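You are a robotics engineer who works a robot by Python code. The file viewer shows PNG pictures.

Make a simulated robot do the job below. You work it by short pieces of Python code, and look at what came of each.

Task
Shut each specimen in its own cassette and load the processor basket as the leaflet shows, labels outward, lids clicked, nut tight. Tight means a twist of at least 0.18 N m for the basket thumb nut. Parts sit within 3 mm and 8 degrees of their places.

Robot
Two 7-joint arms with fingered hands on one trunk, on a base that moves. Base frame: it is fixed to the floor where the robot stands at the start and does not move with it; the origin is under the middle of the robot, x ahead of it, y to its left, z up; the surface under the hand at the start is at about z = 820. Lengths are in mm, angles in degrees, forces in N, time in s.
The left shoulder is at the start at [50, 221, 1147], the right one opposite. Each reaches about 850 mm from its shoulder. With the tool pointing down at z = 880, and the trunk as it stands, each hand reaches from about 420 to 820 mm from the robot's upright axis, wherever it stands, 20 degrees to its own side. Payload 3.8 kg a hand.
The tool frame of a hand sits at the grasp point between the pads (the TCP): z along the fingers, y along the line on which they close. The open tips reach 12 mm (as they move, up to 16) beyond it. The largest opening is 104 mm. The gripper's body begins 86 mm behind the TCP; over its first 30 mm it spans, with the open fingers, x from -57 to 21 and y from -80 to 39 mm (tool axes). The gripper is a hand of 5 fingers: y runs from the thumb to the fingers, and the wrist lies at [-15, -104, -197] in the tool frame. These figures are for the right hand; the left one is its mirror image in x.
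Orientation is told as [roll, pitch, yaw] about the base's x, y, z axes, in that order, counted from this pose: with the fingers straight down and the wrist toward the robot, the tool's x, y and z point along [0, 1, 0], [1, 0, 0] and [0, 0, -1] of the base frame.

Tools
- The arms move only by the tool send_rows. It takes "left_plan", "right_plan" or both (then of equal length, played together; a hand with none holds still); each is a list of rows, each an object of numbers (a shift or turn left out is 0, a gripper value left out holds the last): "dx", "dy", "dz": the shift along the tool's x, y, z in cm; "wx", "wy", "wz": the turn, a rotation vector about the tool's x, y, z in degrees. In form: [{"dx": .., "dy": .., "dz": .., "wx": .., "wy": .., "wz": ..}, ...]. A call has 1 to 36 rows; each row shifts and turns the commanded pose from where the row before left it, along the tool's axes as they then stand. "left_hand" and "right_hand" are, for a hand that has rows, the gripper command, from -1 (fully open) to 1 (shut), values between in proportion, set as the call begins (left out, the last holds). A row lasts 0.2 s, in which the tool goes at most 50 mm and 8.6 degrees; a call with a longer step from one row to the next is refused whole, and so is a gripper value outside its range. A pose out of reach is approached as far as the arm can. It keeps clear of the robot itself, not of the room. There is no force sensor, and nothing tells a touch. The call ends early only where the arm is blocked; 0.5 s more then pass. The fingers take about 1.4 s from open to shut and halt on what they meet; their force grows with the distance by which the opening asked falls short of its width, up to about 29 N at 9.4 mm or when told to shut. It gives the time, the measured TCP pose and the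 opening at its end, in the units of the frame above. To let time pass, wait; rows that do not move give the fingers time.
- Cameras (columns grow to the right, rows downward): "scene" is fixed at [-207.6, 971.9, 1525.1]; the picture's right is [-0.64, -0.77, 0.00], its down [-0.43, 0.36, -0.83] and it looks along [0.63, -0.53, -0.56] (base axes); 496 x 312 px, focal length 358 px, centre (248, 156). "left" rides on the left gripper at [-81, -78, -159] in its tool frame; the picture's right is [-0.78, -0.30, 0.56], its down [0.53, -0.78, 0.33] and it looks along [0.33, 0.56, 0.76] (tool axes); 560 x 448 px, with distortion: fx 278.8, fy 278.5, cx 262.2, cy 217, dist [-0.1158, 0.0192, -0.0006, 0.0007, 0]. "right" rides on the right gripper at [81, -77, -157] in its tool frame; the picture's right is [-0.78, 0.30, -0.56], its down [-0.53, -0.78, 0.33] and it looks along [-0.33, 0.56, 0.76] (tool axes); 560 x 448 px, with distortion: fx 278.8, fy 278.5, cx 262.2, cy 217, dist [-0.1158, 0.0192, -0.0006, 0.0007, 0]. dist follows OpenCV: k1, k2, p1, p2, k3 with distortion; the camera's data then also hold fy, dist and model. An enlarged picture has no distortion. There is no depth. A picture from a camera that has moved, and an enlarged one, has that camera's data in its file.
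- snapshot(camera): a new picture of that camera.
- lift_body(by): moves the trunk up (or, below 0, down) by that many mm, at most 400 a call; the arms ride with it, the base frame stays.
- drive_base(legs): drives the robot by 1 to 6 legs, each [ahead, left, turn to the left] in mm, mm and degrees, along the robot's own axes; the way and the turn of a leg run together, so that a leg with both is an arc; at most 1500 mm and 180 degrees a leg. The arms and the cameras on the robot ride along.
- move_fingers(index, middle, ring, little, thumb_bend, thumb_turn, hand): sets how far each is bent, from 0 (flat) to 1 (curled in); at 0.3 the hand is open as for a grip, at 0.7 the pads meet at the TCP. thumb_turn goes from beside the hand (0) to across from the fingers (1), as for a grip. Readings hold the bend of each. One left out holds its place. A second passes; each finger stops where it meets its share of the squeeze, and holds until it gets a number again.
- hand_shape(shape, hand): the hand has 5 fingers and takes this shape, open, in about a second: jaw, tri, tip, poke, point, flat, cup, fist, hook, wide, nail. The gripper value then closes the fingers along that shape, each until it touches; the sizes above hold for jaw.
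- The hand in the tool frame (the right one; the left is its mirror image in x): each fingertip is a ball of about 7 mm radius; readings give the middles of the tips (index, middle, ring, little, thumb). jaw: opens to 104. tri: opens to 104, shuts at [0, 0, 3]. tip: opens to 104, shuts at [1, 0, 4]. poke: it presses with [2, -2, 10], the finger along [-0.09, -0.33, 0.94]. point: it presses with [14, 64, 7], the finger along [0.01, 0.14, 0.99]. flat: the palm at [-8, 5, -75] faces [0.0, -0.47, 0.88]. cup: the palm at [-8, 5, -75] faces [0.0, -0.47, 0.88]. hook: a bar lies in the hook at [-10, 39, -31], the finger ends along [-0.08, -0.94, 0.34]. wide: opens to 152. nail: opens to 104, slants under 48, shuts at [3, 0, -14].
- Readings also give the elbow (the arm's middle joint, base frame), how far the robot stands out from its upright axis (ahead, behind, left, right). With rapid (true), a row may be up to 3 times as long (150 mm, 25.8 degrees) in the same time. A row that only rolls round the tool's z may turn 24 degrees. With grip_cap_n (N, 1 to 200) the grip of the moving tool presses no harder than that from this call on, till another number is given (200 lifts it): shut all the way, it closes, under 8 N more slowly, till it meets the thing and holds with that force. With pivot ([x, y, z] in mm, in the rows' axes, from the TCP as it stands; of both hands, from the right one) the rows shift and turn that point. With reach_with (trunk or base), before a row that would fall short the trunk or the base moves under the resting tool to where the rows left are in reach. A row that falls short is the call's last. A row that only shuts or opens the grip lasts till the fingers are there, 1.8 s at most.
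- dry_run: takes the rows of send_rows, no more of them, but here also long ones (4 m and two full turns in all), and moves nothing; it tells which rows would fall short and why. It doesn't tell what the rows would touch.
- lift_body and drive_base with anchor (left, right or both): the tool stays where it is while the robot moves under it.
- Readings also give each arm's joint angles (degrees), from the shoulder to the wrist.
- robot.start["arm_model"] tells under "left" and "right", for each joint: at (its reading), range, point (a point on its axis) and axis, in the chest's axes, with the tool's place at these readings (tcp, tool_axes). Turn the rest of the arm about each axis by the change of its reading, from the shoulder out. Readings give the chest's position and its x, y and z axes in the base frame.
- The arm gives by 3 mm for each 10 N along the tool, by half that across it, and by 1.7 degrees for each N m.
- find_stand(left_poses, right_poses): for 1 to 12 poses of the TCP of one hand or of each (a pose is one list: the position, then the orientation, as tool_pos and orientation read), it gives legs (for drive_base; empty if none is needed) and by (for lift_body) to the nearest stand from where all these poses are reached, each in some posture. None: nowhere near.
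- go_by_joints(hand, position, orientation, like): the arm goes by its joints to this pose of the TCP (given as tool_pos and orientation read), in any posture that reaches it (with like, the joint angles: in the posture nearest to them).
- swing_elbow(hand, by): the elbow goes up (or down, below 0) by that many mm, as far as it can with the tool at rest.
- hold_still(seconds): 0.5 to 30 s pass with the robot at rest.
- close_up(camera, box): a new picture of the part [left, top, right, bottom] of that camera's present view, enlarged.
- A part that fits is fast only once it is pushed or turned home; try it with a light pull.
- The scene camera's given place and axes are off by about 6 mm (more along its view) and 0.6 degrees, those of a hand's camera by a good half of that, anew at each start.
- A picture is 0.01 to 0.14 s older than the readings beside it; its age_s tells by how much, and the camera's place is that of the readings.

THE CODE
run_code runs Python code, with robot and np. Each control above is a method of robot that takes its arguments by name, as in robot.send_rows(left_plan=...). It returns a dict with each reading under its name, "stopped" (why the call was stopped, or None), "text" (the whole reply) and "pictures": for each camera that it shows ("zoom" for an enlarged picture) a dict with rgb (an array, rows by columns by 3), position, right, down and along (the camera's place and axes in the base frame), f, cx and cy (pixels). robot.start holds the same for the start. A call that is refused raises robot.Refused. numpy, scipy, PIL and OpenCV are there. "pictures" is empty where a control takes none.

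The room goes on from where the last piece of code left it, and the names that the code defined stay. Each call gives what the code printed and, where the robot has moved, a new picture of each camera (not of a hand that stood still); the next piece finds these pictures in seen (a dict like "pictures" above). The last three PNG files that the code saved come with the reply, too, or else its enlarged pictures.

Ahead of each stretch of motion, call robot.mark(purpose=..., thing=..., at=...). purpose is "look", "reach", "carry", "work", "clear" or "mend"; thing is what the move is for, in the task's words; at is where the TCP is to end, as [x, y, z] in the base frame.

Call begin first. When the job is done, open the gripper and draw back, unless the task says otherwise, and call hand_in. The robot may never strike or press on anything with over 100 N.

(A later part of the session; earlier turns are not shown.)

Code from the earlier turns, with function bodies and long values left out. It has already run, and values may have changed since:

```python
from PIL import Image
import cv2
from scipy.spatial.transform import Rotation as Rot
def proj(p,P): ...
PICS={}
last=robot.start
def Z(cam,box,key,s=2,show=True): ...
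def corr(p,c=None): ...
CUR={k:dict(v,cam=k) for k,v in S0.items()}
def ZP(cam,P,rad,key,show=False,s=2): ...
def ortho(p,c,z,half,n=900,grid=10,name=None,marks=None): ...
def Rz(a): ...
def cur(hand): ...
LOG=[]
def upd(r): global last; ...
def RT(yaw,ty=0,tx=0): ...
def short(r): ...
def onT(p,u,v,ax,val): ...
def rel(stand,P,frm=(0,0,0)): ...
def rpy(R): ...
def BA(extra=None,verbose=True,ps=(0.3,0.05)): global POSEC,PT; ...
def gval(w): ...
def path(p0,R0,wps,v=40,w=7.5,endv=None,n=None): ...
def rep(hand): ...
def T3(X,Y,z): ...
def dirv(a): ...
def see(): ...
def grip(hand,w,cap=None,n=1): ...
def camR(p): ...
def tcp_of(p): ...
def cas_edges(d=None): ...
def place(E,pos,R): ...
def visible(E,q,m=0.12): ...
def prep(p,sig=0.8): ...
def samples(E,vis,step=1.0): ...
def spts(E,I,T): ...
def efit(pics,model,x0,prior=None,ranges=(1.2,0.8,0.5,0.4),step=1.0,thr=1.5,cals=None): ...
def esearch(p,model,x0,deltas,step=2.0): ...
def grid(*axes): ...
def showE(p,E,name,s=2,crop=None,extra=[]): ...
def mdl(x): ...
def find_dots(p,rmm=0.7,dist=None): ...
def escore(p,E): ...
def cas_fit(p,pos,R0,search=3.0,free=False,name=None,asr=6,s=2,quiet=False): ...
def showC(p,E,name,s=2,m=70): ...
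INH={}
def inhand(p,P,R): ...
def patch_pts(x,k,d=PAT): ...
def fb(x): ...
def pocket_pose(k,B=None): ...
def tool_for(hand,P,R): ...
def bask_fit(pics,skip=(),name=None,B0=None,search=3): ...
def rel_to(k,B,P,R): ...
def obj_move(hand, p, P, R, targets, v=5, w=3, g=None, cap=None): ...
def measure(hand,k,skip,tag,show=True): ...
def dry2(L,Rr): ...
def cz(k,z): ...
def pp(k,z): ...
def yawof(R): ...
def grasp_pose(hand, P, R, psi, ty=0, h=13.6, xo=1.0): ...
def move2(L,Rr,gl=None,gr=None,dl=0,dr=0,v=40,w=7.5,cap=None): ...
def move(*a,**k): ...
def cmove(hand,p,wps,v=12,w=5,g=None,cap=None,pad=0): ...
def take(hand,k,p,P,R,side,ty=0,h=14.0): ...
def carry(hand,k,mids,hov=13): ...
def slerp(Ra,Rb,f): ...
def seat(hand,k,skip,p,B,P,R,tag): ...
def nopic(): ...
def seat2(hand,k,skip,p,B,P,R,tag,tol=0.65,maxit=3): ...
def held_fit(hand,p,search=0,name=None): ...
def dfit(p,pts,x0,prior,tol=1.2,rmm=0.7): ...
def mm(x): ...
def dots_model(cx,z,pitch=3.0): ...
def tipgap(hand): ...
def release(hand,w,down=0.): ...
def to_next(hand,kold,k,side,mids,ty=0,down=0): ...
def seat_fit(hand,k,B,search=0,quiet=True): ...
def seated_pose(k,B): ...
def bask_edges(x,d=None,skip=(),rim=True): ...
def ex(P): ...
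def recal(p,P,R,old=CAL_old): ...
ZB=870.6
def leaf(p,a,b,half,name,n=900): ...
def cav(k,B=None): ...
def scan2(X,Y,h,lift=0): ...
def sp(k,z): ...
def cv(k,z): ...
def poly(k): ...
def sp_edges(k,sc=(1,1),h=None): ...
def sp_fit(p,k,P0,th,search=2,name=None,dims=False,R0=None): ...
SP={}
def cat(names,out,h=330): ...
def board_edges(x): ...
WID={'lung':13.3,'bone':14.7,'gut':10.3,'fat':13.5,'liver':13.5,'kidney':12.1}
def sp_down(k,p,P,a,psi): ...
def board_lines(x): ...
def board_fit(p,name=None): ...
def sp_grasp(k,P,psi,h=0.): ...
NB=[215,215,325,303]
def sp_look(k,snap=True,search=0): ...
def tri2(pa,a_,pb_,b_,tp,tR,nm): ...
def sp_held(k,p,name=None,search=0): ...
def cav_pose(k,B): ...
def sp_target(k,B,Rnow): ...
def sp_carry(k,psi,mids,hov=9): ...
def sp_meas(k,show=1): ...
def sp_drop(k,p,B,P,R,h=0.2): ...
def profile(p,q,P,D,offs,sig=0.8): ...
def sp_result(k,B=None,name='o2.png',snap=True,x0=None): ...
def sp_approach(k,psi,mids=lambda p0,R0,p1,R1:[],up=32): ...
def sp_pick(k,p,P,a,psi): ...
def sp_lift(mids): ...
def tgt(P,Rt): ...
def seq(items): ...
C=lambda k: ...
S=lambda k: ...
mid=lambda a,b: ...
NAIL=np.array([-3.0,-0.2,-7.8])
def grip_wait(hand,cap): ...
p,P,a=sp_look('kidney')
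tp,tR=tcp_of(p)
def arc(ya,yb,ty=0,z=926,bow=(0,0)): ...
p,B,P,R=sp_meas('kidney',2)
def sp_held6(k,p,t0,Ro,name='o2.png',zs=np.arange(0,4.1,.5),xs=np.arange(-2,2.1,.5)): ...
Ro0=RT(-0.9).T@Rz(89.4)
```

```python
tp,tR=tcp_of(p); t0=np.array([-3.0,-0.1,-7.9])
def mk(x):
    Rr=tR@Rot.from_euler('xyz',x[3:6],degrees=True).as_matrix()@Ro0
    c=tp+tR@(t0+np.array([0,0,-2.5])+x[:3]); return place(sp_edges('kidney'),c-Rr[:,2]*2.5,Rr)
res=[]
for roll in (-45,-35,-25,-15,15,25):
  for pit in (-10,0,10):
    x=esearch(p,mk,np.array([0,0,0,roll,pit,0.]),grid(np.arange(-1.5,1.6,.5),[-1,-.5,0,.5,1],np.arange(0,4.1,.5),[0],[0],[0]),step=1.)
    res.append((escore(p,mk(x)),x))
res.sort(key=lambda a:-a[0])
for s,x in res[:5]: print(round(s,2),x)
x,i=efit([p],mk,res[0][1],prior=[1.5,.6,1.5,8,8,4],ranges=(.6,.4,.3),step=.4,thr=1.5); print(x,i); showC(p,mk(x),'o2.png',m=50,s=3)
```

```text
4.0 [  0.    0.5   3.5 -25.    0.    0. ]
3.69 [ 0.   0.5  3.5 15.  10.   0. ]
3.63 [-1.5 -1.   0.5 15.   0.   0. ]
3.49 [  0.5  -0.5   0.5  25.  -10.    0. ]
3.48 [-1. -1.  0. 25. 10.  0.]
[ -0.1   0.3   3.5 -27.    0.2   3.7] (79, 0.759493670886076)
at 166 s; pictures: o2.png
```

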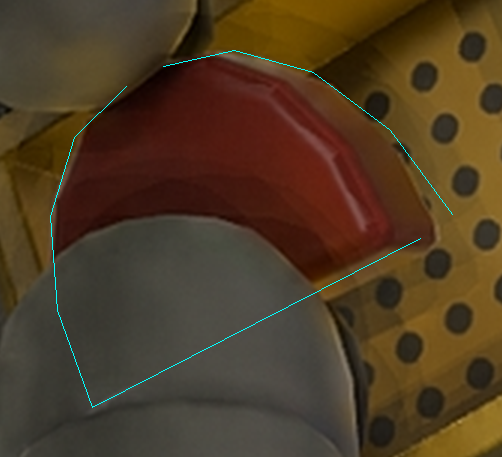

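```python
INH['left']=(np.array([-2.4,1.1,-7.85]),Ro0)
tp,tR=tcp_of(p); P=tp+tR@INH['left'][0]; R=tR@INH['left'][1]
pb,B,e=sp_drop('kidney',p,B,P,R)
Z('left',NB,'o2',s=1);
print(tipgap('left'))
```

```text
rows 4
left pos [264.1, 407.6, 874.0] ori [-0.1, -0.1, 161.3] open 6.7 tips [-3.6, 9.0, -13.4] [-2.6, -12.7, -15.2] q [96.0, 10.5, -100.7, 78.7, 122.5, -97.5, -119.8] elb [274.2, 672.6, 1131.2] t 166.9
basket [277.22, 450.34, 868.12, 11.82] (1923, 0.8564742589703588)
at release [0.3, 0.81, 0.16]
21.797476918212347
at 167 s; pictures: scene, left, o2.png
```

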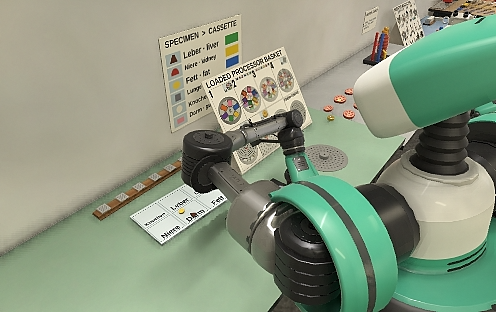

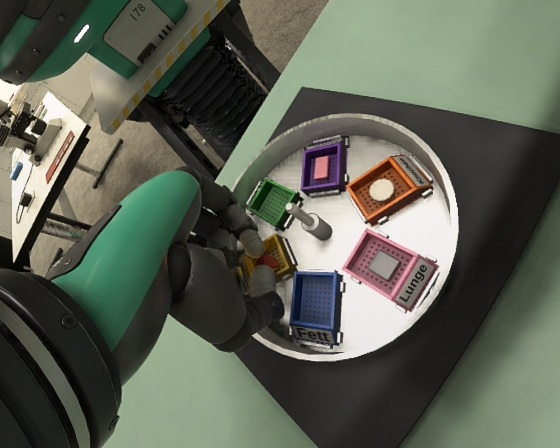

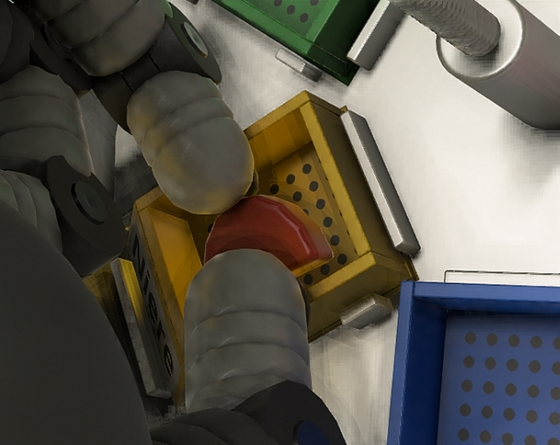

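```python
robot.mark(purpose='clear',thing='kidney specimen',at=[float(v) for v in cur('left')[0]])
grip('left',18)
print(tipgap('left'))
x=sp_result('kidney')
x=sp_result('gut',name='o1.png',snap=False)
x=sp_result('lung',name='o3.png',snap=False)
```

```text
left pos [264.1, 407.6, 874.1] ori [-0.1, -0.1, 161.3] open 17.1 tips [-2.8, 15.9, -13.0] [-2.8, -17.5, -14.2] q [96.0, 10.6, -100.6, 78.7, 122.5, -97.5, -119.8] elb [276.2, 671.8, 1134.6] t 168.4
33.421549934136806
basket [277.23, 450.26, 868.19, 11.83] (1943, 0.8481729284611426)
RESULT kidney [  0.4  -2.5 -20.6] (94, 0.5638297872340425)
basket [277.23, 450.25, 868.18, 11.84] (1940, 0.8541237113402061)
RESULT gut [ 2.2  1.5 -1.2] (113, 0.7699115044247787)
basket [277.23, 450.25, 868.19, 11.83] (1938, 0.8617131062951496)
RESULT lung [ 2.1 -0.2 -1.7] (107, 0.7570093457943925)
at 168 s; pictures: scene, left, o2.png, o1.png, o3.png
```

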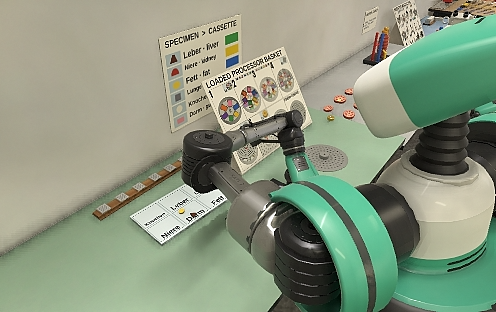

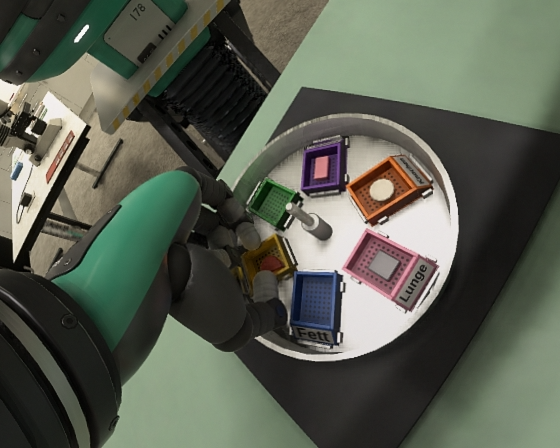

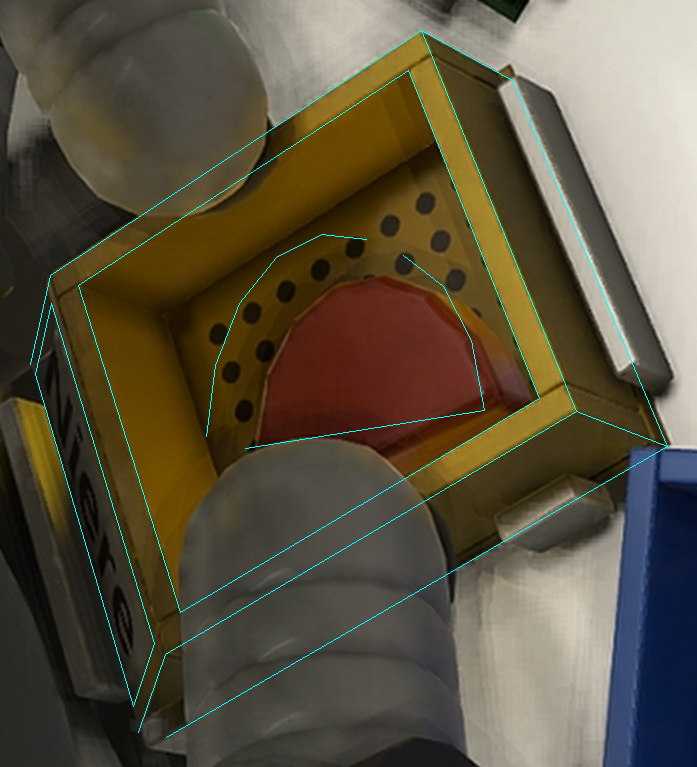

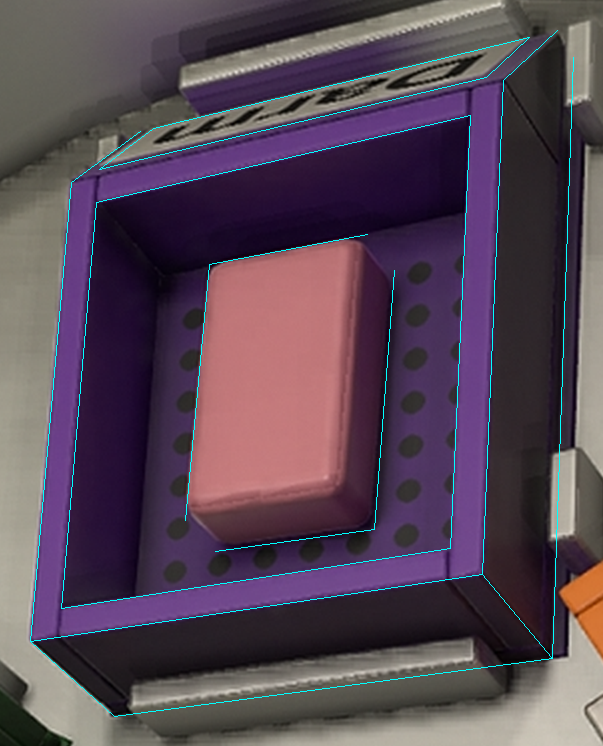

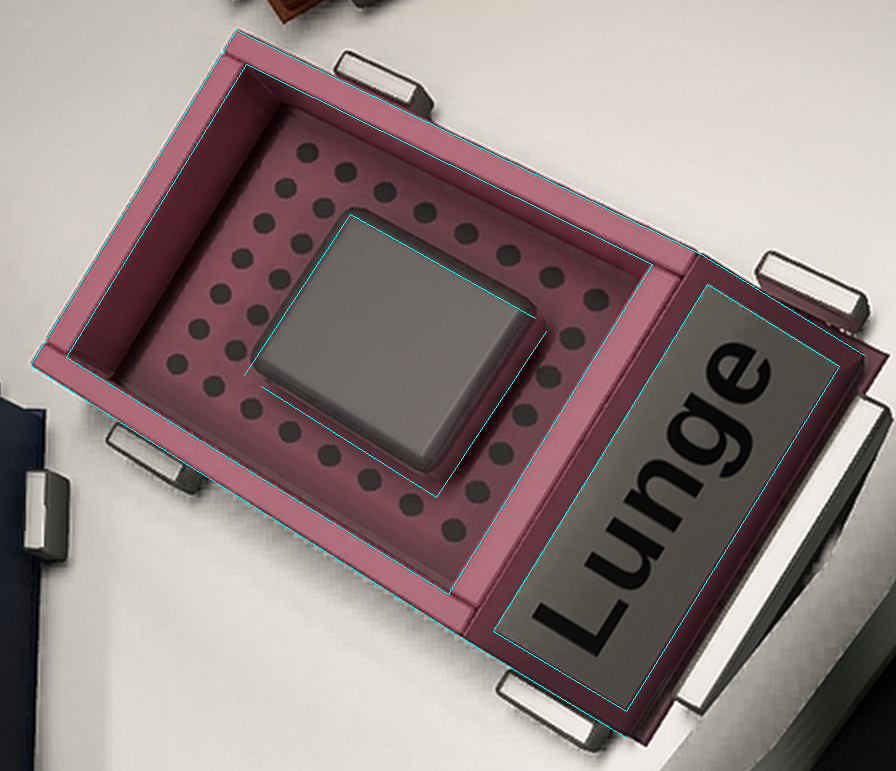

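```python
for x0 in ([-1,1.5,0],[-0.5,2,3],[-1.5,1.2,-3]):
    x=sp_result('kidney',snap=False,x0=np.array(x0,float))
```

```text
basket [277.23, 450.25, 868.18, 11.83] (1937, 0.8477026329375322)
RESULT kidney [-0.8  1.5 -3. ] (50, 0.7)
basket [277.23, 450.25, 868.19, 11.83] (1936, 0.8579545454545454)
RESULT kidney [-0.2  1.7  6. ] (49, 0.3673469387755102)
basket [277.23, 450.25, 868.18, 11.84] (1934, 0.8572905894519132)
RESULT kidney [-0.9  1.5 -4.2] (40, 0.525)
at 168 s; pictures: o2.png
```

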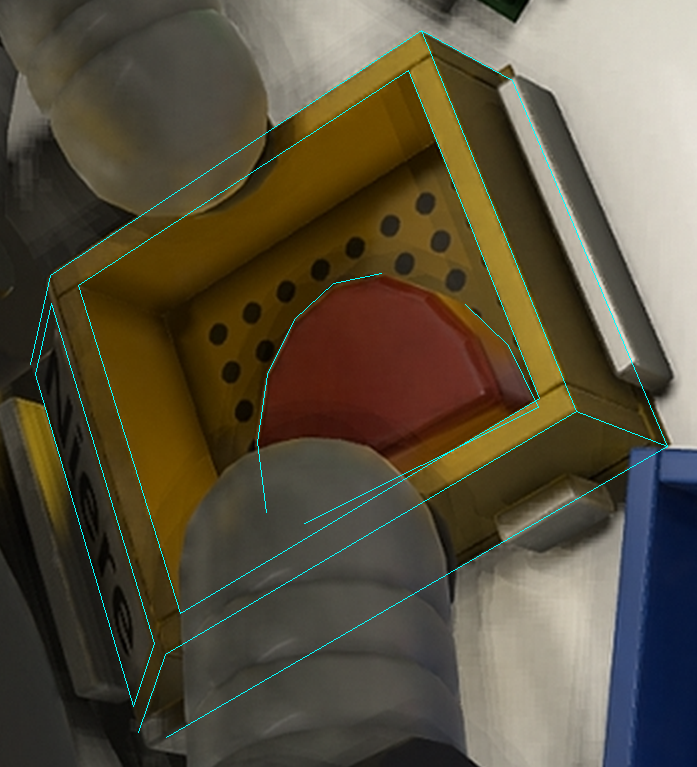

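```python
WID['fat']=10.0  # opening 21, the liver lies close behind the index
def m_(p0,R0,p1,R1):
    q=p0+(p1-p0)*.22+[8,-6,0]; q[2]=929; q2=p0+(p1-p0)*.6; q2[2]=926
    return [(q,slerp(R0,R1,.3)),(q2,slerp(R0,R1,.7))]
p,P,a=sp_approach('fat',-154.9,m_,up=42)
Image.fromarray(PICS['bw_fat']['rgb']).resize((1120,896),Image.LANCZOS).save('o2.png')
```

```text
rows 13 err [0.02, -0.57, -0.7] [-0.14, -0.18, -0.0]
left pos [441.9, 650.8, 876.1] ori [0.2, 0.1, -154.9] open 20.6 tips [-2.3, 17.8, -13.1] [-3.0, -18.1, -14.9] q [96.2, 41.1, -101.2, 60.8, 125.5, -99.6, -124.3] elb [250.7, 825.7, 1136.5] t 171.5
board [0.02, 0.85, 0.26, -0.02] 289 0.9
fat [440.32, 654.63, 870.86] [-59.063, 1.0, 1.044] (88, 0.6818181818181818)
pred [440.8 655.  870.9] specimen in tool [-5.89, 1.07, 4.72]
at 172 s; pictures: scene, left, o1.png, o2.png
```

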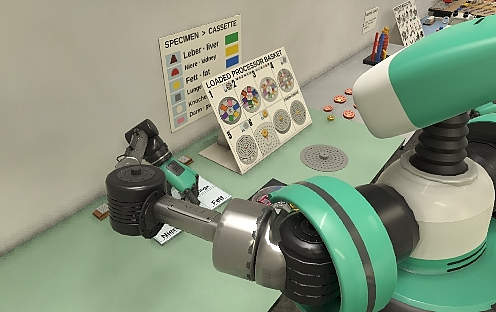

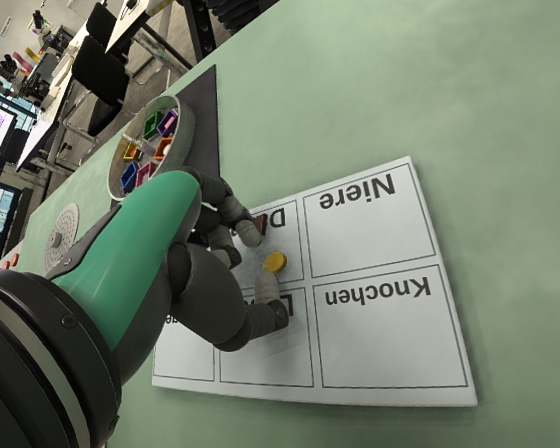

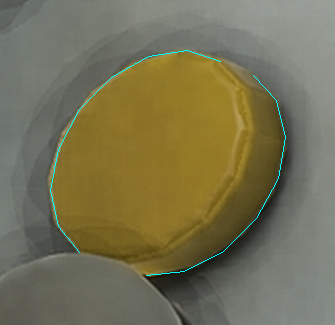

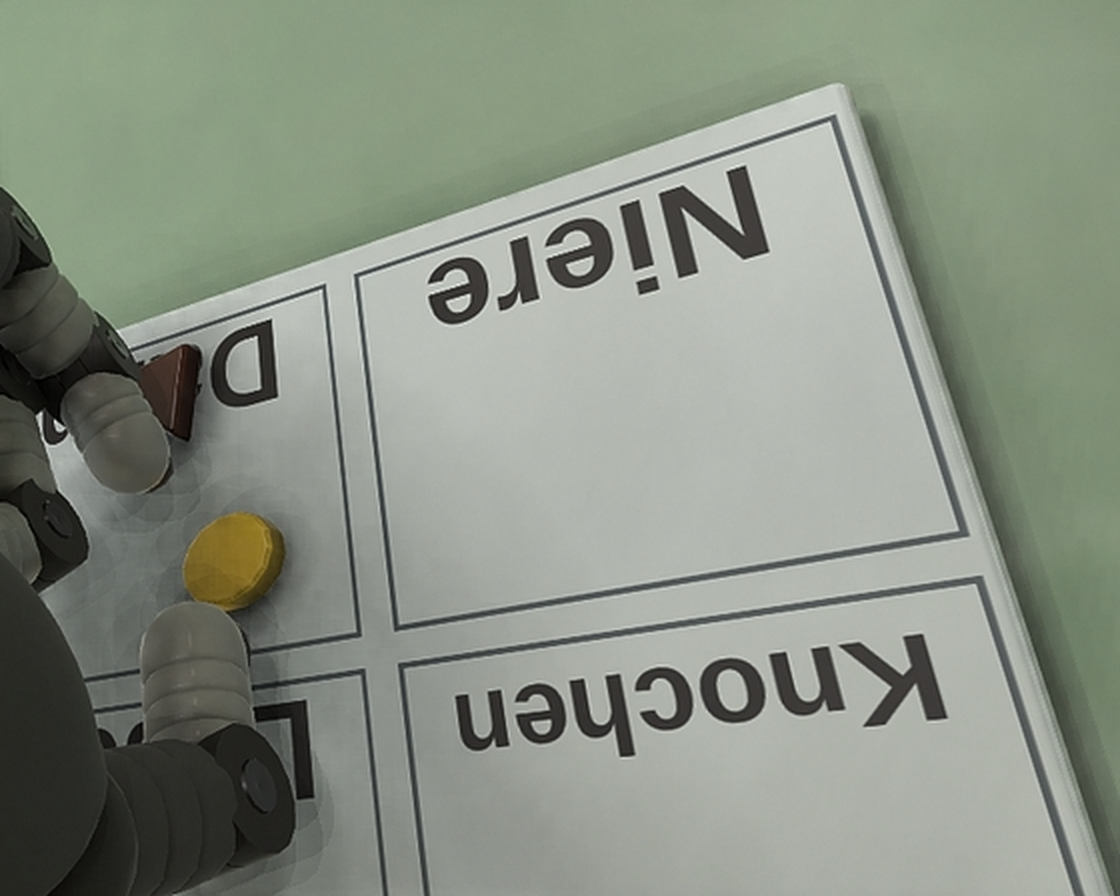

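```python
p=ZP('left',P+[0,0,3],12,'fat_z')
for th in (-68,-62,-56):
    P2,a2,dm=sp_fit(p,'fat',P,th,search=0,name='o1.png',dims=True)
ortho(p,P[:2],P[2]+4.9,14,n=700,grid=5,name='o2.png',marks=[[ (P2+Rz(a2)@np.array([*(v*dm),0]))[:2] for v in list(poly('fat'))+[poly('fat')[0]]]]);
```

```text
fat [440.3, 654.59, 870.86] [-63.098, 1.01, 1.052] (88, 0.7727272727272727)
fat [440.28, 654.6, 870.86] [-63.405, 1.01, 1.05] (88, 0.7613636363636364)
fat [440.28, 654.59, 870.86] [-62.347, 1.009, 1.052] (93, 0.6774193548387096)
at 172 s; pictures: o1.png, o2.png
```

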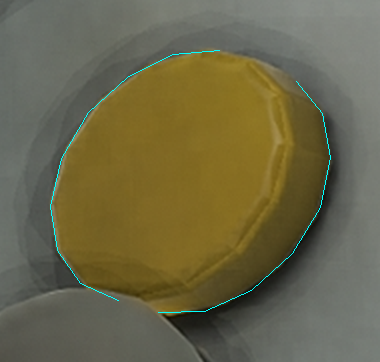

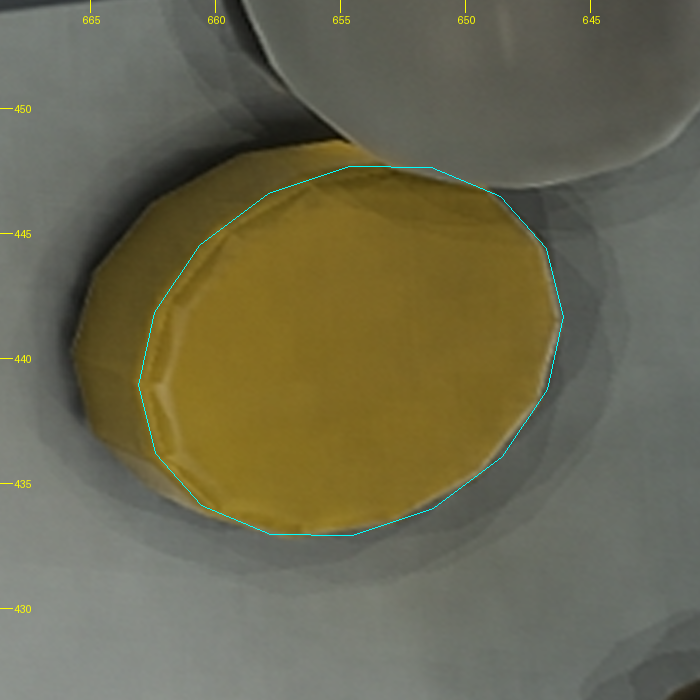

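```python
SP['fat']=(SP['fat'][0],-63.); P=P2
def sp_pick2(k,p,P,a,psi,ty=0,nail=None,h=-0.5):
    nail=NAIL if nail is None else np.array(nail); gR=RT(psi,ty); G=lambda P:np.array(P)+[0,0,h]-gR@nail
    gp=G(P); cmove('left',p,[(gp+[0,0,7],gR),(gp,gR,4)],v=7)
    p,P,a=sp_look(k); tp,tR=tcp_of(p); e=gR.T@(G(P)-tp); print('left to go',np.round(e,2))
    if e[2]>0.9 or abs(e[0])>1.1 or e[2]<-1.2:
        cmove('left',p,[(G(P),gR)],v=2.2); p,P,a=sp_look(k)
    tp,tR=tcp_of(p); t=tR.T@(P-tp)
    upd(robot.send_rows(left_plan=[dict(dx=0.)]*6,left_hand=1.0,grip_cap_n=5)); rep('left')
    p,P,a=sp_look(k); print('gap',tipgap('left'))
    Image.fromarray(p['rgb']).resize((840,668),Image.LANCZOS).save('o2.png'); return p,P,a
p,P,a=sp_pick2('fat',p,P,-63,-153,nail=[-3.0,0.6,-7.8])
```

```text
rows 4
left pos [442.5, 650.8, 866.7] ori [-0.1, -0.2, -153.1] open 21.1 tips [-2.8, 17.1, -16.0] [-2.1, -18.8, -14.6] q [94.9, 41.2, -100.9, 60.2, 125.6, -98.6, -123.6] elb [250.3, 825.9, 1128.9] t 172.8
board [-1.16, 1.07, -1.59, -0.01] 275 0.9
fat [438.77, 654.79, 869.01] [-65.632, 1.0, 1.0] (93, 0.5483870967741935)
pred [439.1 654.8 869. ] specimen in tool [-3.79, 0.49, -5.03]
left to go [-0.8 -0.1  3.3]
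rows 3
left pos [441.7, 652.9, 866.1] ori [0.1, 0.3, -153.3] open 20.7 tips [-3.1, 16.9, -14.3] [-2.1, -18.8, -14.6] q [95.0, 41.6, -100.8, 60.9, 125.0, -98.2, -123.6] elb [247.9, 827.1, 1132.4] t 174.4
board [-1.71, 0.33, -0.28, -0.0] 274 0.88
fat [438.27, 653.92, 870.32] [-64.931, 1.0, 1.0] (93, 0.6559139784946236)
pred [438.2 654.1 870.3] specimen in tool [-3.38, 1.15, -4.52]
left pos [441.0, 651.3, 865.9] ori [0.1, 0.5, -153.5] open 11.7 tips [-3.5, 12.4, -15.3] [-2.9, -13.0, -16.5] q [94.9, 41.7, -100.8, 61.2, 125.0, -98.0, -123.5] elb [247.9, 827.1, 1132.4] t 176.4
board [-1.69, 0.61, -1.33, 0.01] 273 0.88
fat [437.79, 653.96, 869.27] [-68.282, 1.0, 1.0] (70, 0.7285714285714285)
pred [438.3 654.2 869.3] specimen in tool [-3.95, 0.55, -5.57]
gap 25.43540839066674
at 176 s; pictures: scene, left, o1.png, o2.png
```

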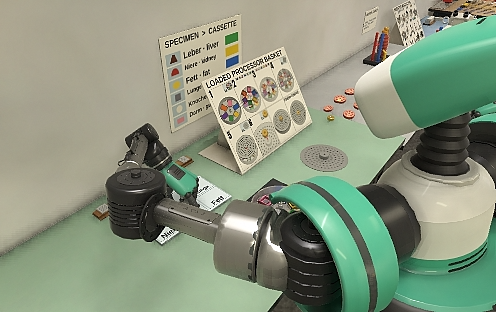

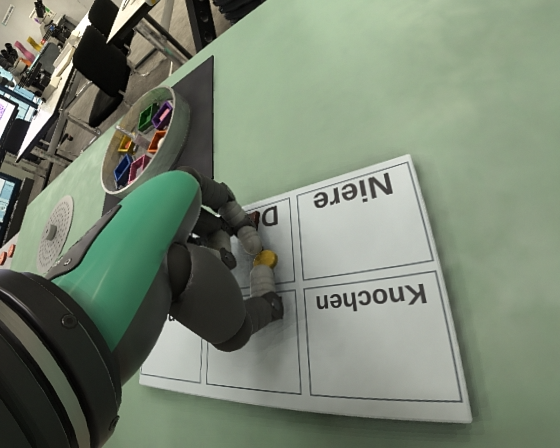

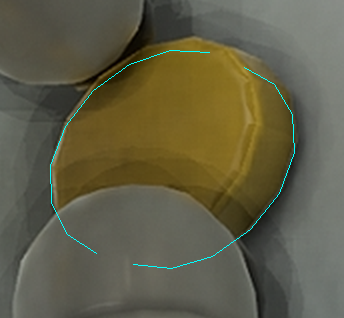

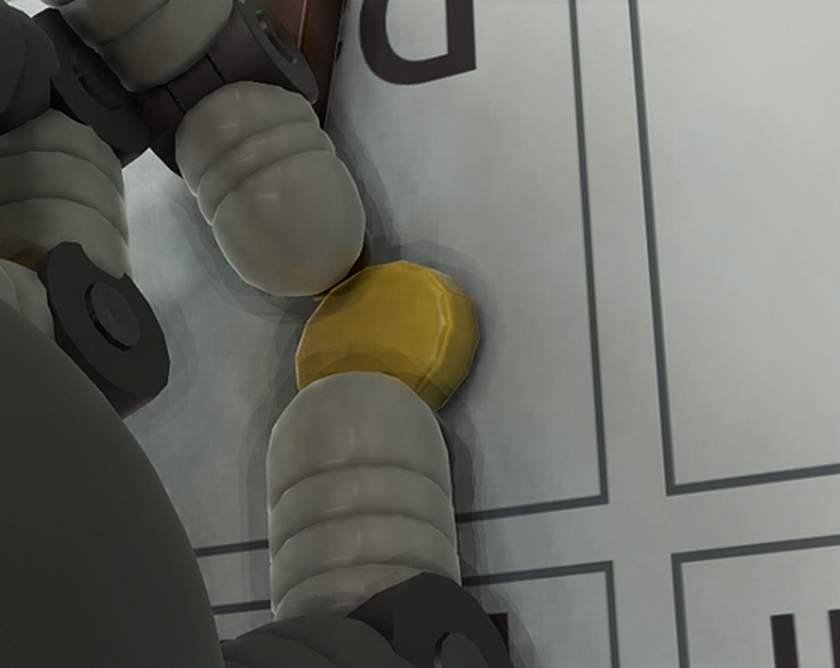

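```python
print(last['left_fingertips'])
pz=Z('left',[190,180,320,284],'fat_blk',show=False); Image.fromarray(pz['rgb']).resize((1120,896),Image.LANCZOS).save('o1.png')
xb=board_fit(PICS['bw_fat'])
E=place(sp_edges('liver'),SP['liver'][0]+xb,Rz(SP['liver'][1])); showE(pz,E,'o1.png')
ps=ZP('scene',[430,650,880],40,'fat_sc',show=False); Image.fromarray(ps['rgb']).resize((992,624),Image.LANCZOS).save('o2.png')
for l in LOG[-5:]: print(l['clock'],l['left_tool_pos'],l['left_fingertips'])
```

```text
[[-3.5, 12.4, -15.3], [8.8, -1.3, -56.9], [25.3, -5.9, -63.0], [36.5, -6.6, -69.5], [-2.9, -13.0, -16.5]]
board [-1.69, 0.61, -1.33, 0.01] 273 0.88
168.4 [264.1, 407.6, 874.1] [[-2.8, 15.9, -13.0], [7.7, -3.4, -48.3], [24.7, -6.1, -56.3], [37.2, -7.8, -62.6], [-2.8, -17.5, -14.2]]
171.5 [441.9, 650.8, 876.1] [[-2.3, 17.8, -13.1], [8.8, -2.4, -48.4], [24.5, -6.9, -54.5], [37.2, -7.8, -62.6], [-3.0, -18.1, -14.9]]
172.8 [442.5, 650.8, 866.7] [[-2.8, 17.1, -16.0], [8.8, -2.4, -48.4], [24.5, -6.9, -54.5], [37.2, -7.8, -62.6], [-2.1, -18.8, -14.6]]
174.4 [441.7, 652.9, 866.1] [[-3.1, 16.9, -14.3], [8.6, -4.0, -48.2], [24.5, -6.9, -54.5], [37.2, -7.8, -62.6], [-2.1, -18.8, -14.6]]
176.4 [441.0, 651.3, 865.9] [[-3.5, 12.4, -15.3], [8.8, -1.3, -56.9], [25.3, -5.9, -63.0], [36.5, -6.6, -69.5], [-2.9, -13.0, -16.5]]
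at 176 s; pictures: o1.png, o2.png
```

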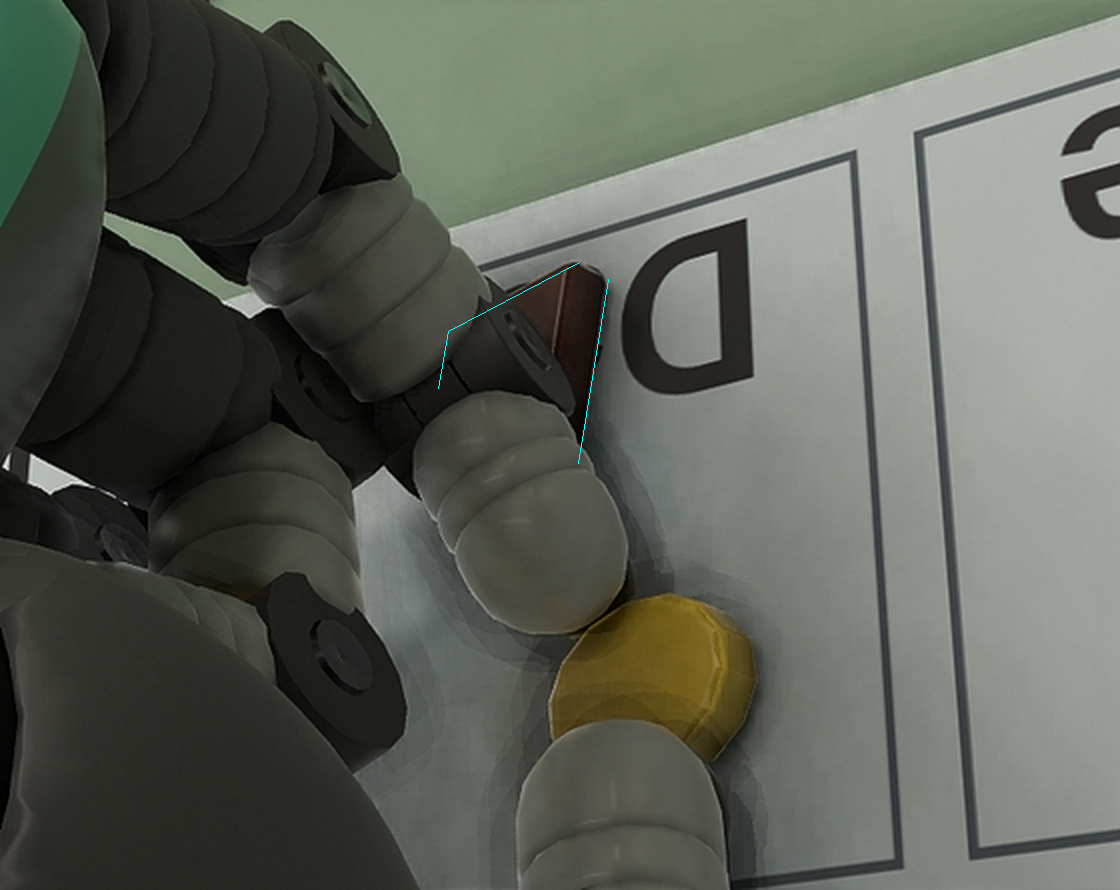

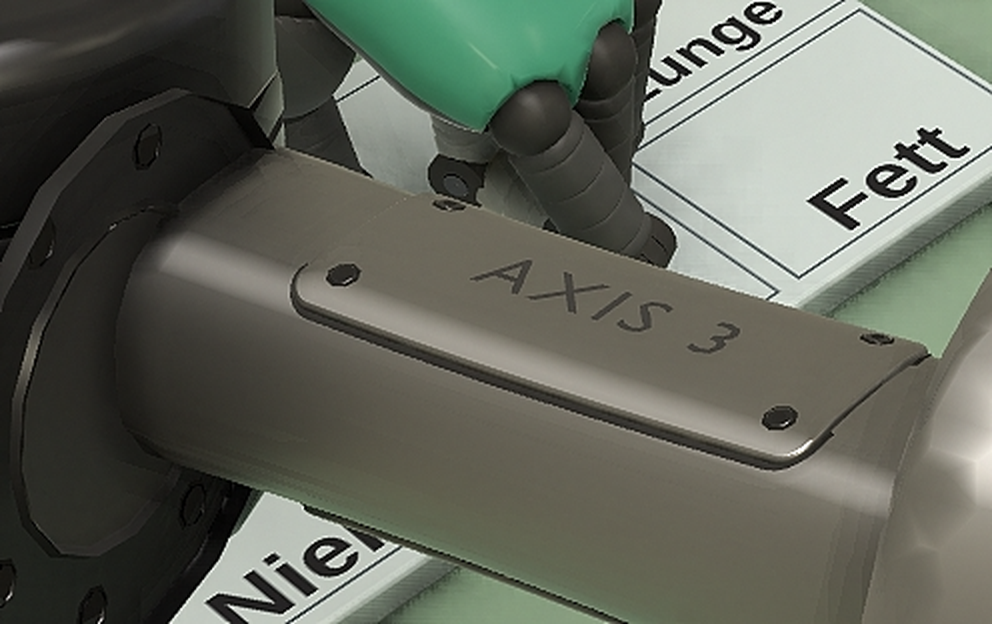

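```python
tp,tR=tcp_of(p); q=tp+[0,0,7]-tR[:,1]*9
robot.mark(purpose='mend',thing='fat specimen',at=[float(v) for v in q])
cmove('left',p,[(tp+[0,0,6.5],tR),(q,tR)],v=4)
upd(robot.snapshot(camera='left')); pw=Z('left',[225,140,460,330],'bw_fat',show=False); xb=board_fit(pw)
p=Z('left',NB,'pre_fat',show=False); tp,tR=tcp_of(p); print('board in tool z',tp[2]-(ZB+xb[2]),last['left_fingertips'],tipgap('left'))
Rof=RT(-153.3).T@Rz(-64.5)
def held6(k,p,t0,Ro,rolls=(-25,-15,0,15,25),name='o2.png',zs=np.arange(0,4.1,.5)):
    tp,tR=tcp_of(p)
    def mk(x):
        Rr=tR@Rot.from_euler('xyz',x[3:6],degrees=True).as_matrix()@Ro
        c=tp+tR@(t0+np.array([0,0,-2.5])+x[:3]); return place(sp_edges(k,(1.01,1.05) if k=='fat' else (1,1)),c-Rr[:,2]*2.5,Rr)
    res=[]
    for roll in rolls:
        x=esearch(p,mk,np.array([0,0,0,roll,0,0.]),grid(np.arange(-1.5,1.6,.5),[-1,-.5,0,.5,1],zs,[0],[0],[0]),step=1.)
        x,i=efit([p],mk,x,prior=[1.,.5,1.,6,6,4],ranges=(.6,.4,.3),step=.4,thr=1.5); res.append((escore(p,mk(x)),x,i))
    res.sort(key=lambda a:-a[0])
    for s,x,i in res[:3]: print(round(s,2),np.round(t0+x[:3],1),x[3:],i)
    x=res[0][1]; showC(p,mk(x),name,m=50,s=3); return t0+x[:3],x[3:]
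t,ang=held6('fat',p,np.array([-3.4,0,-7.8]),Rof)
```

```text
rows 5
left pos [449.1, 657.7, 867.1] ori [-0.1, 0.7, -153.5] open 8.2 tips [-4.4, 10.6, -13.6] [-2.1, -12.2, -14.9] q [95.0, 40.7, -100.4, 58.6, 124.3, -99.3, -124.7] elb [254.7, 820.4, 1131.9] t 177.7
board [-0.69, 0.51, -0.27, 0.07] 291 0.89
board in tool z -3.6964361816443443 [[-4.4, 10.6, -13.6], [8.8, -1.3, -56.9], [25.2, -4.9, -64.8], [37.4, -6.1, -70.4], [-2.1, -12.2, -14.9]] 22.952559770099715
3.99 [-4.3  0.  -4.4] [-5.4 -0.2 -1.7] (93, 0.6236559139784946)
3.91 [-5.  -0.8 -6. ] [ 1.4 -1.2  1.8] (93, 0.7311827956989247)
3.79 [-4.4 -0.3 -4.7] [-28.3  -4.5  -2.1] (92, 0.6847826086956522)
at 178 s; pictures: scene, left, o2.png
```

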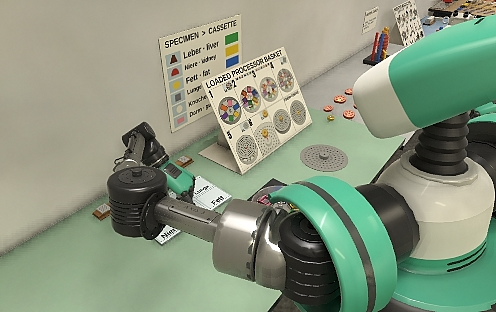

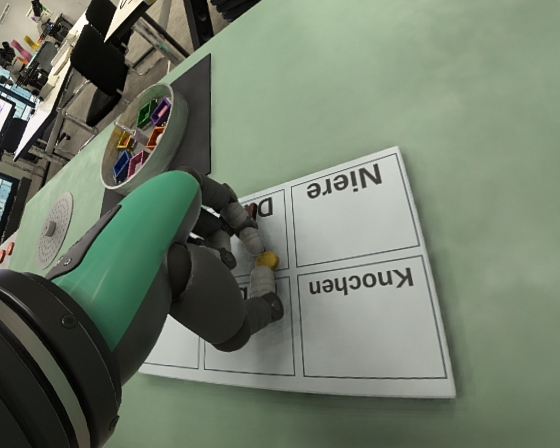

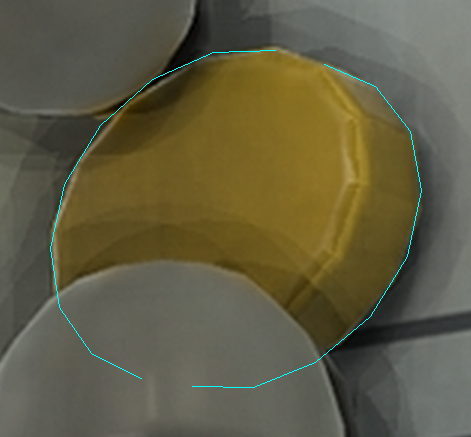

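```python
grip('left',19.5)
tp,tR=tcp_of(p); Pf=tp+tR@t; Pf[2]=ZB+xb[2]; SP['fat']=(Pf-xb,-64.5)
p,P,a=sp_look('fat',search=1.6); rep('left')
gR=RT(a-90); gp=P+[0,0,-0.5]-gR@np.array([-3.2,0.3,-7.8]); print(gp-tcp_of(p)[0])
```

```text
left pos [449.1, 657.8, 867.1] ori [-0.1, 0.8, -153.5] open 19.5 tips [-2.6, 17.2, -13.9] [-2.5, -18.7, -15.5] q [95.0, 40.8, -100.5, 58.7, 124.3, -99.2, -124.7] elb [254.7, 820.4, 1131.9] t 179.2
board [-0.7, 0.5, -0.23, 0.05] 295 0.89
fat [447.45, 660.28, 870.37] [-66.472, 1.0, 1.0] (86, 0.5697674418604651)
pred [447.8 660.3 870.4] specimen in tool [-4.3, 0.32, -3.72]
left pos [449.1, 657.8, 867.1] ori [-0.1, 0.8, -153.5] open 19.5 tips [-2.6, 17.2, -13.9] [-2.5, -18.7, -15.5] q [95.0, 40.8, -100.5, 58.7, 124.3, -99.2, -124.7] elb [254.7, 820.4, 1131.9] t 179.2
[-0.7  0.9 -4.6]
at 179 s; pictures: scene, left, o1.png
```

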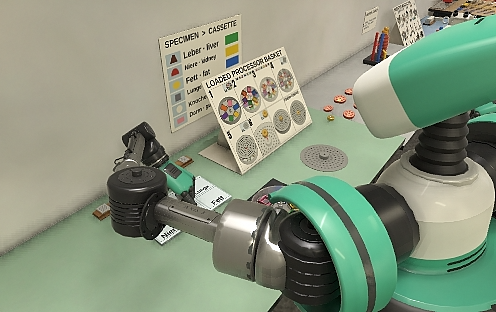

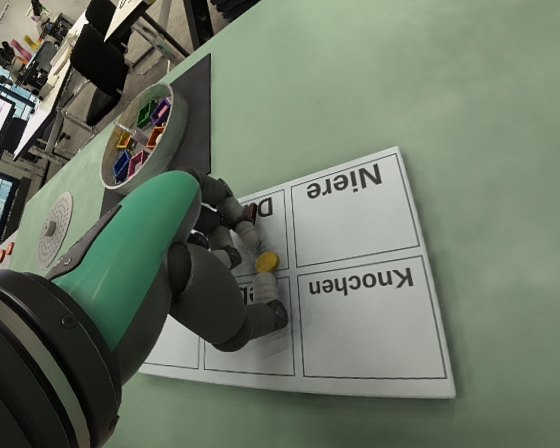

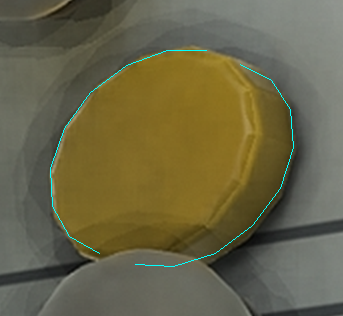

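```python
gR=RT(-154.5); gp=P+[0,0,-0.5]-gR@np.array([-3.2,0.3,-7.8])
cmove('left',p,[(gp,gR)],v=2.5)
p,P,a=sp_look('fat'); print(last['left_fingertips'])
```

```text
rows 3
left pos [449.4, 657.8, 864.9] ori [0.3, 0.0, -154.5] open 20.4 tips [-2.4, 17.0, -13.9] [-2.5, -18.7, -15.5] q [94.4, 40.3, -100.2, 57.5, 124.4, -100.0, -126.2] elb [252.4, 818.6, 1127.2] t 180.2
board [-1.77, 1.91, 0.15, -0.14] 290 0.91
fat [446.38, 661.55, 870.75] [-65.506, 1.0, 1.0] (82, 0.6585365853658537)
pred [446.4 661.7 870.7] specimen in tool [-3.34, 0.07, -5.8]
[[-2.4, 17.0, -13.9], [9.1, -4.2, -46.9], [25.7, -6.8, -55.2], [36.4, -9.0, -62.1], [-2.5, -18.7, -15.5]]
at 180 s; pictures: scene, o1.png
```

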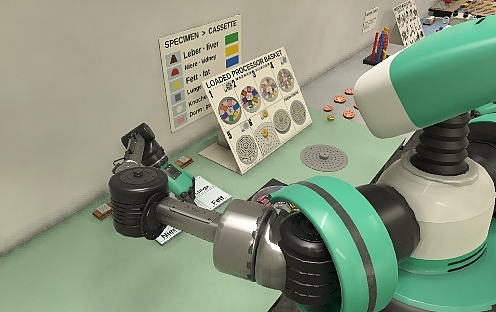

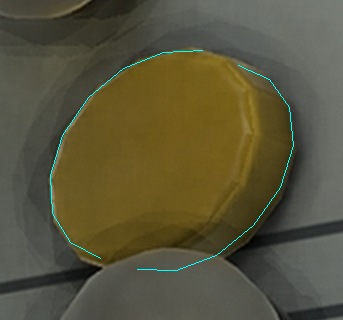

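```python
see()
print(proj(corr(CUR['right']),[[440,655,875]]))
pz=Z('left',[190,170,310,266],'fat_blk2',show=False)
xb=board_fit(PICS['bw_fat']); tp,tR=tcp_of(pz)
E=place(sp_edges('liver'),SP['liver'][0]+xb,Rz(SP['liver'][1])); showE(pz,E,'o1.png')
print([np.round(tR.T@(SP['liver'][0]+xb+Rz(SP['liver'][1])@np.array([*v,5])-tp),1) for v in poly('liver')])
Image.fromarray(CUR['left']['rgb']).resize((1120,896),Image.LANCZOS).save('o2.png')
print(last['text'])
```

```text
[[186.6 -64. ]]
board [-1.77, 1.91, 0.15, -0.14] 290 0.91
[array([ -9.4,  49.2, -10.7]), array([  5.1,  51. , -10.6]), array([  7.9,  46.4, -10.6]), array([ -0.8,  34.5, -10.7])]
clock: 180.2
left_tool_pos: [449.4, 657.8, 864.9]
left_orientation: [0.3, 0.0, -154.5]
left_opening: 20.4
left_shape: nail
left_bend: [0.72, 0.93, 0.95, 0.96, 0.5, 1.0]
left_fingertips: [[-2.4, 17.0, -13.9], [9.1, -4.2, -46.9], [25.7, -6.8, -55.2], [36.4, -9.0, -62.1], [-2.5, -18.7, -15.5]]
left_joint angles: [94.4, 40.3, -100.2, 57.5, 124.4, -100.0, -126.2]
left_elbow: [252.4, 818.6, 1127.2]
right_tool_pos: [13.7, -16.6, 1019.6]
right_orientation: [0.0, -0.2, 28.8]
right_opening: 42.0
right_shape: tip
right_bend: [0.55, 0.93, 0.95, 0.96, 0.54, 1.0]
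right_fingertips: [[0.3, 26.5, 3.8], [-8.7, -2.8, -47.2], [-25.4, -7.6, -55.0], [-36.2, -8.2, -62.2], [0.7, -27.7, 1.7]]
right_joint angles: [84.6, 139.5, -73.7, 120.3, 135.0, -72.5, -62.9]
right_elbow: [-343.7, 108.0, 1204.9]
left joints allow a turn about the tool's z of: [60.0, -270.0]
trunk travel left (down, up): [-227.0, 230.0]
robot x, y, heading: [-111.5, 499.0, -12.1]
stands out: [661.0, 374.0, 452.0, 619.0]
chest position: [-100.9, 496.9, 1153.9]
chest axes: [[0.9693, -0.2033, -0.1381], [0.2053, 0.9787, 0.0004], [0.1351, -0.0288, 0.9904]]
at 180 s; pictures: o1.png, o2.png
```

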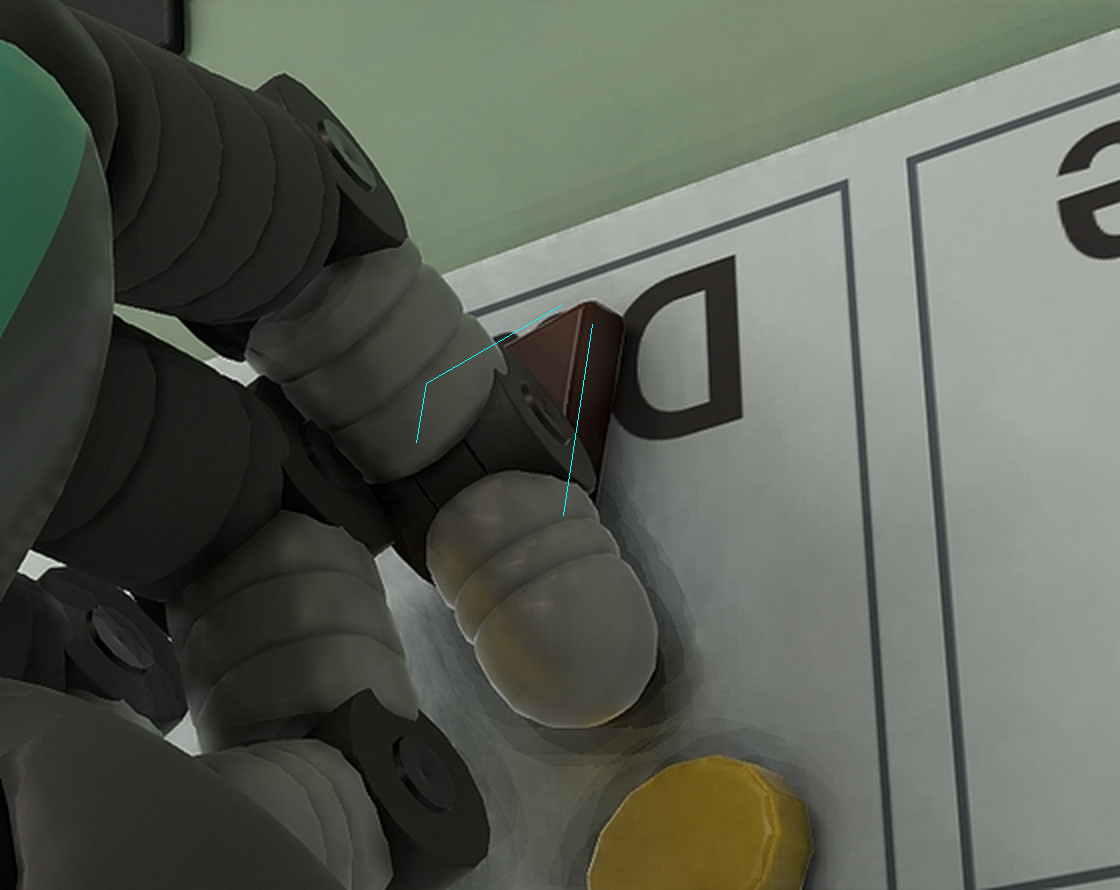

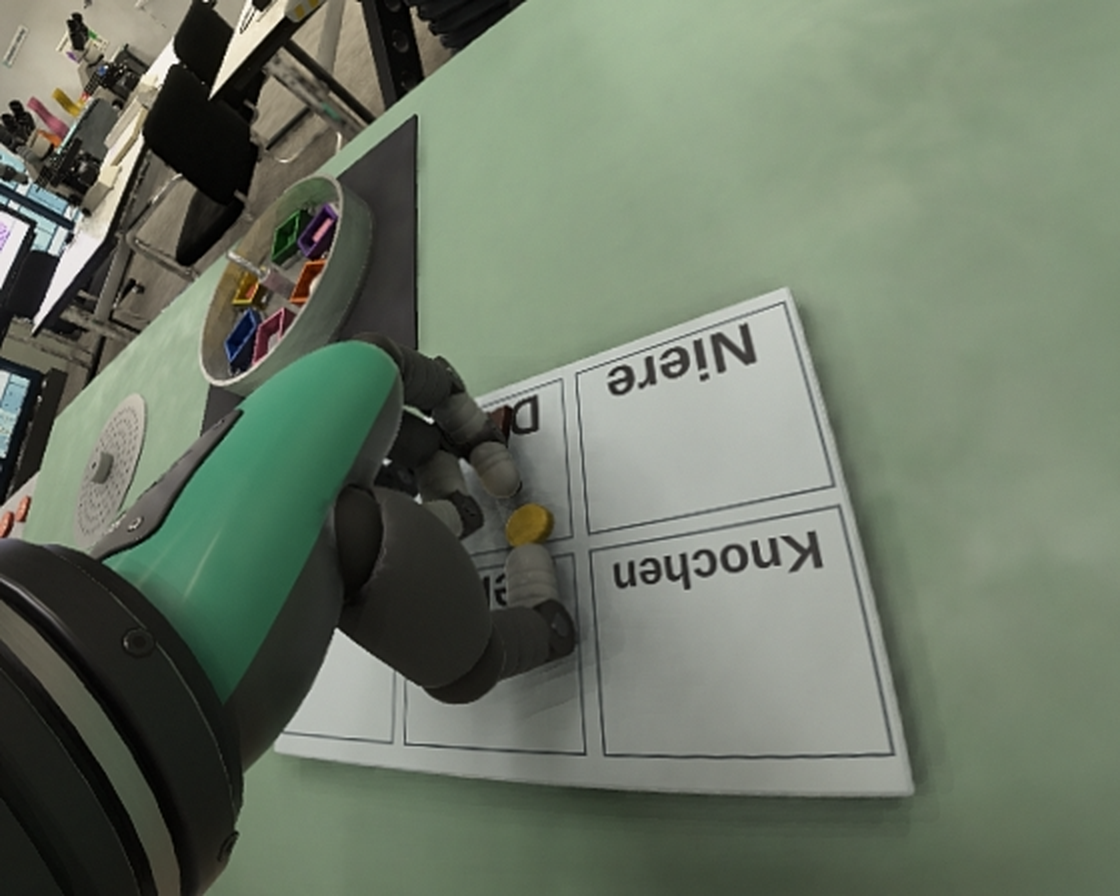

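```python
WID['fat']=14.1
p0,R0=cur('left'); gR=RT(-94.8,5); gp=SP['liver'][0]+[-1,2,0]-gR@NAIL
robot.mark(purpose='reach',thing='liver specimen',at=[float(v) for v in gp])
move('left',[(p0+[0,0,13],R0,10),((p0+gp)/2+[0,0,22],slerp(R0,gR,.5)),(gp+[0,0,14],gR)],g=gval(24))
SP['liver']=(SP['liver'][0]+[-1,2,0],SP['liver'][1])
p,P,a=sp_look('liver',search=3.2)
Image.fromarray(PICS['bw_liver']['rgb']).resize((1120,896),Image.LANCZOS).save('o2.png')
```

```text
rows 11 err [-0.64, 0.9, -1.69] [0.09, -0.11, -0.1]
left pos [411.1, 638.9, 875.4] ori [5.1, 0.1, -94.9] open 24.5 tips [-3.1, 20.2, -14.3] [-3.4, -20.2, -14.8] q [98.5, 70.1, -102.5, 101.0, 119.5, -54.4, -66.8] elb [163.5, 937.3, 1140.4] t 182.9
board [-1.16, 0.1, -1.33, -0.08] 111 0.99
liver [405.91, 638.13, 869.27] [-8.755, 1.0, 1.0] (95, 0.5578947368421052)
pred [406.9 638.6 869.3] specimen in tool [-4.86, -0.54, 3.85]
at 183 s; pictures: scene, left, o1.png, o2.png
```

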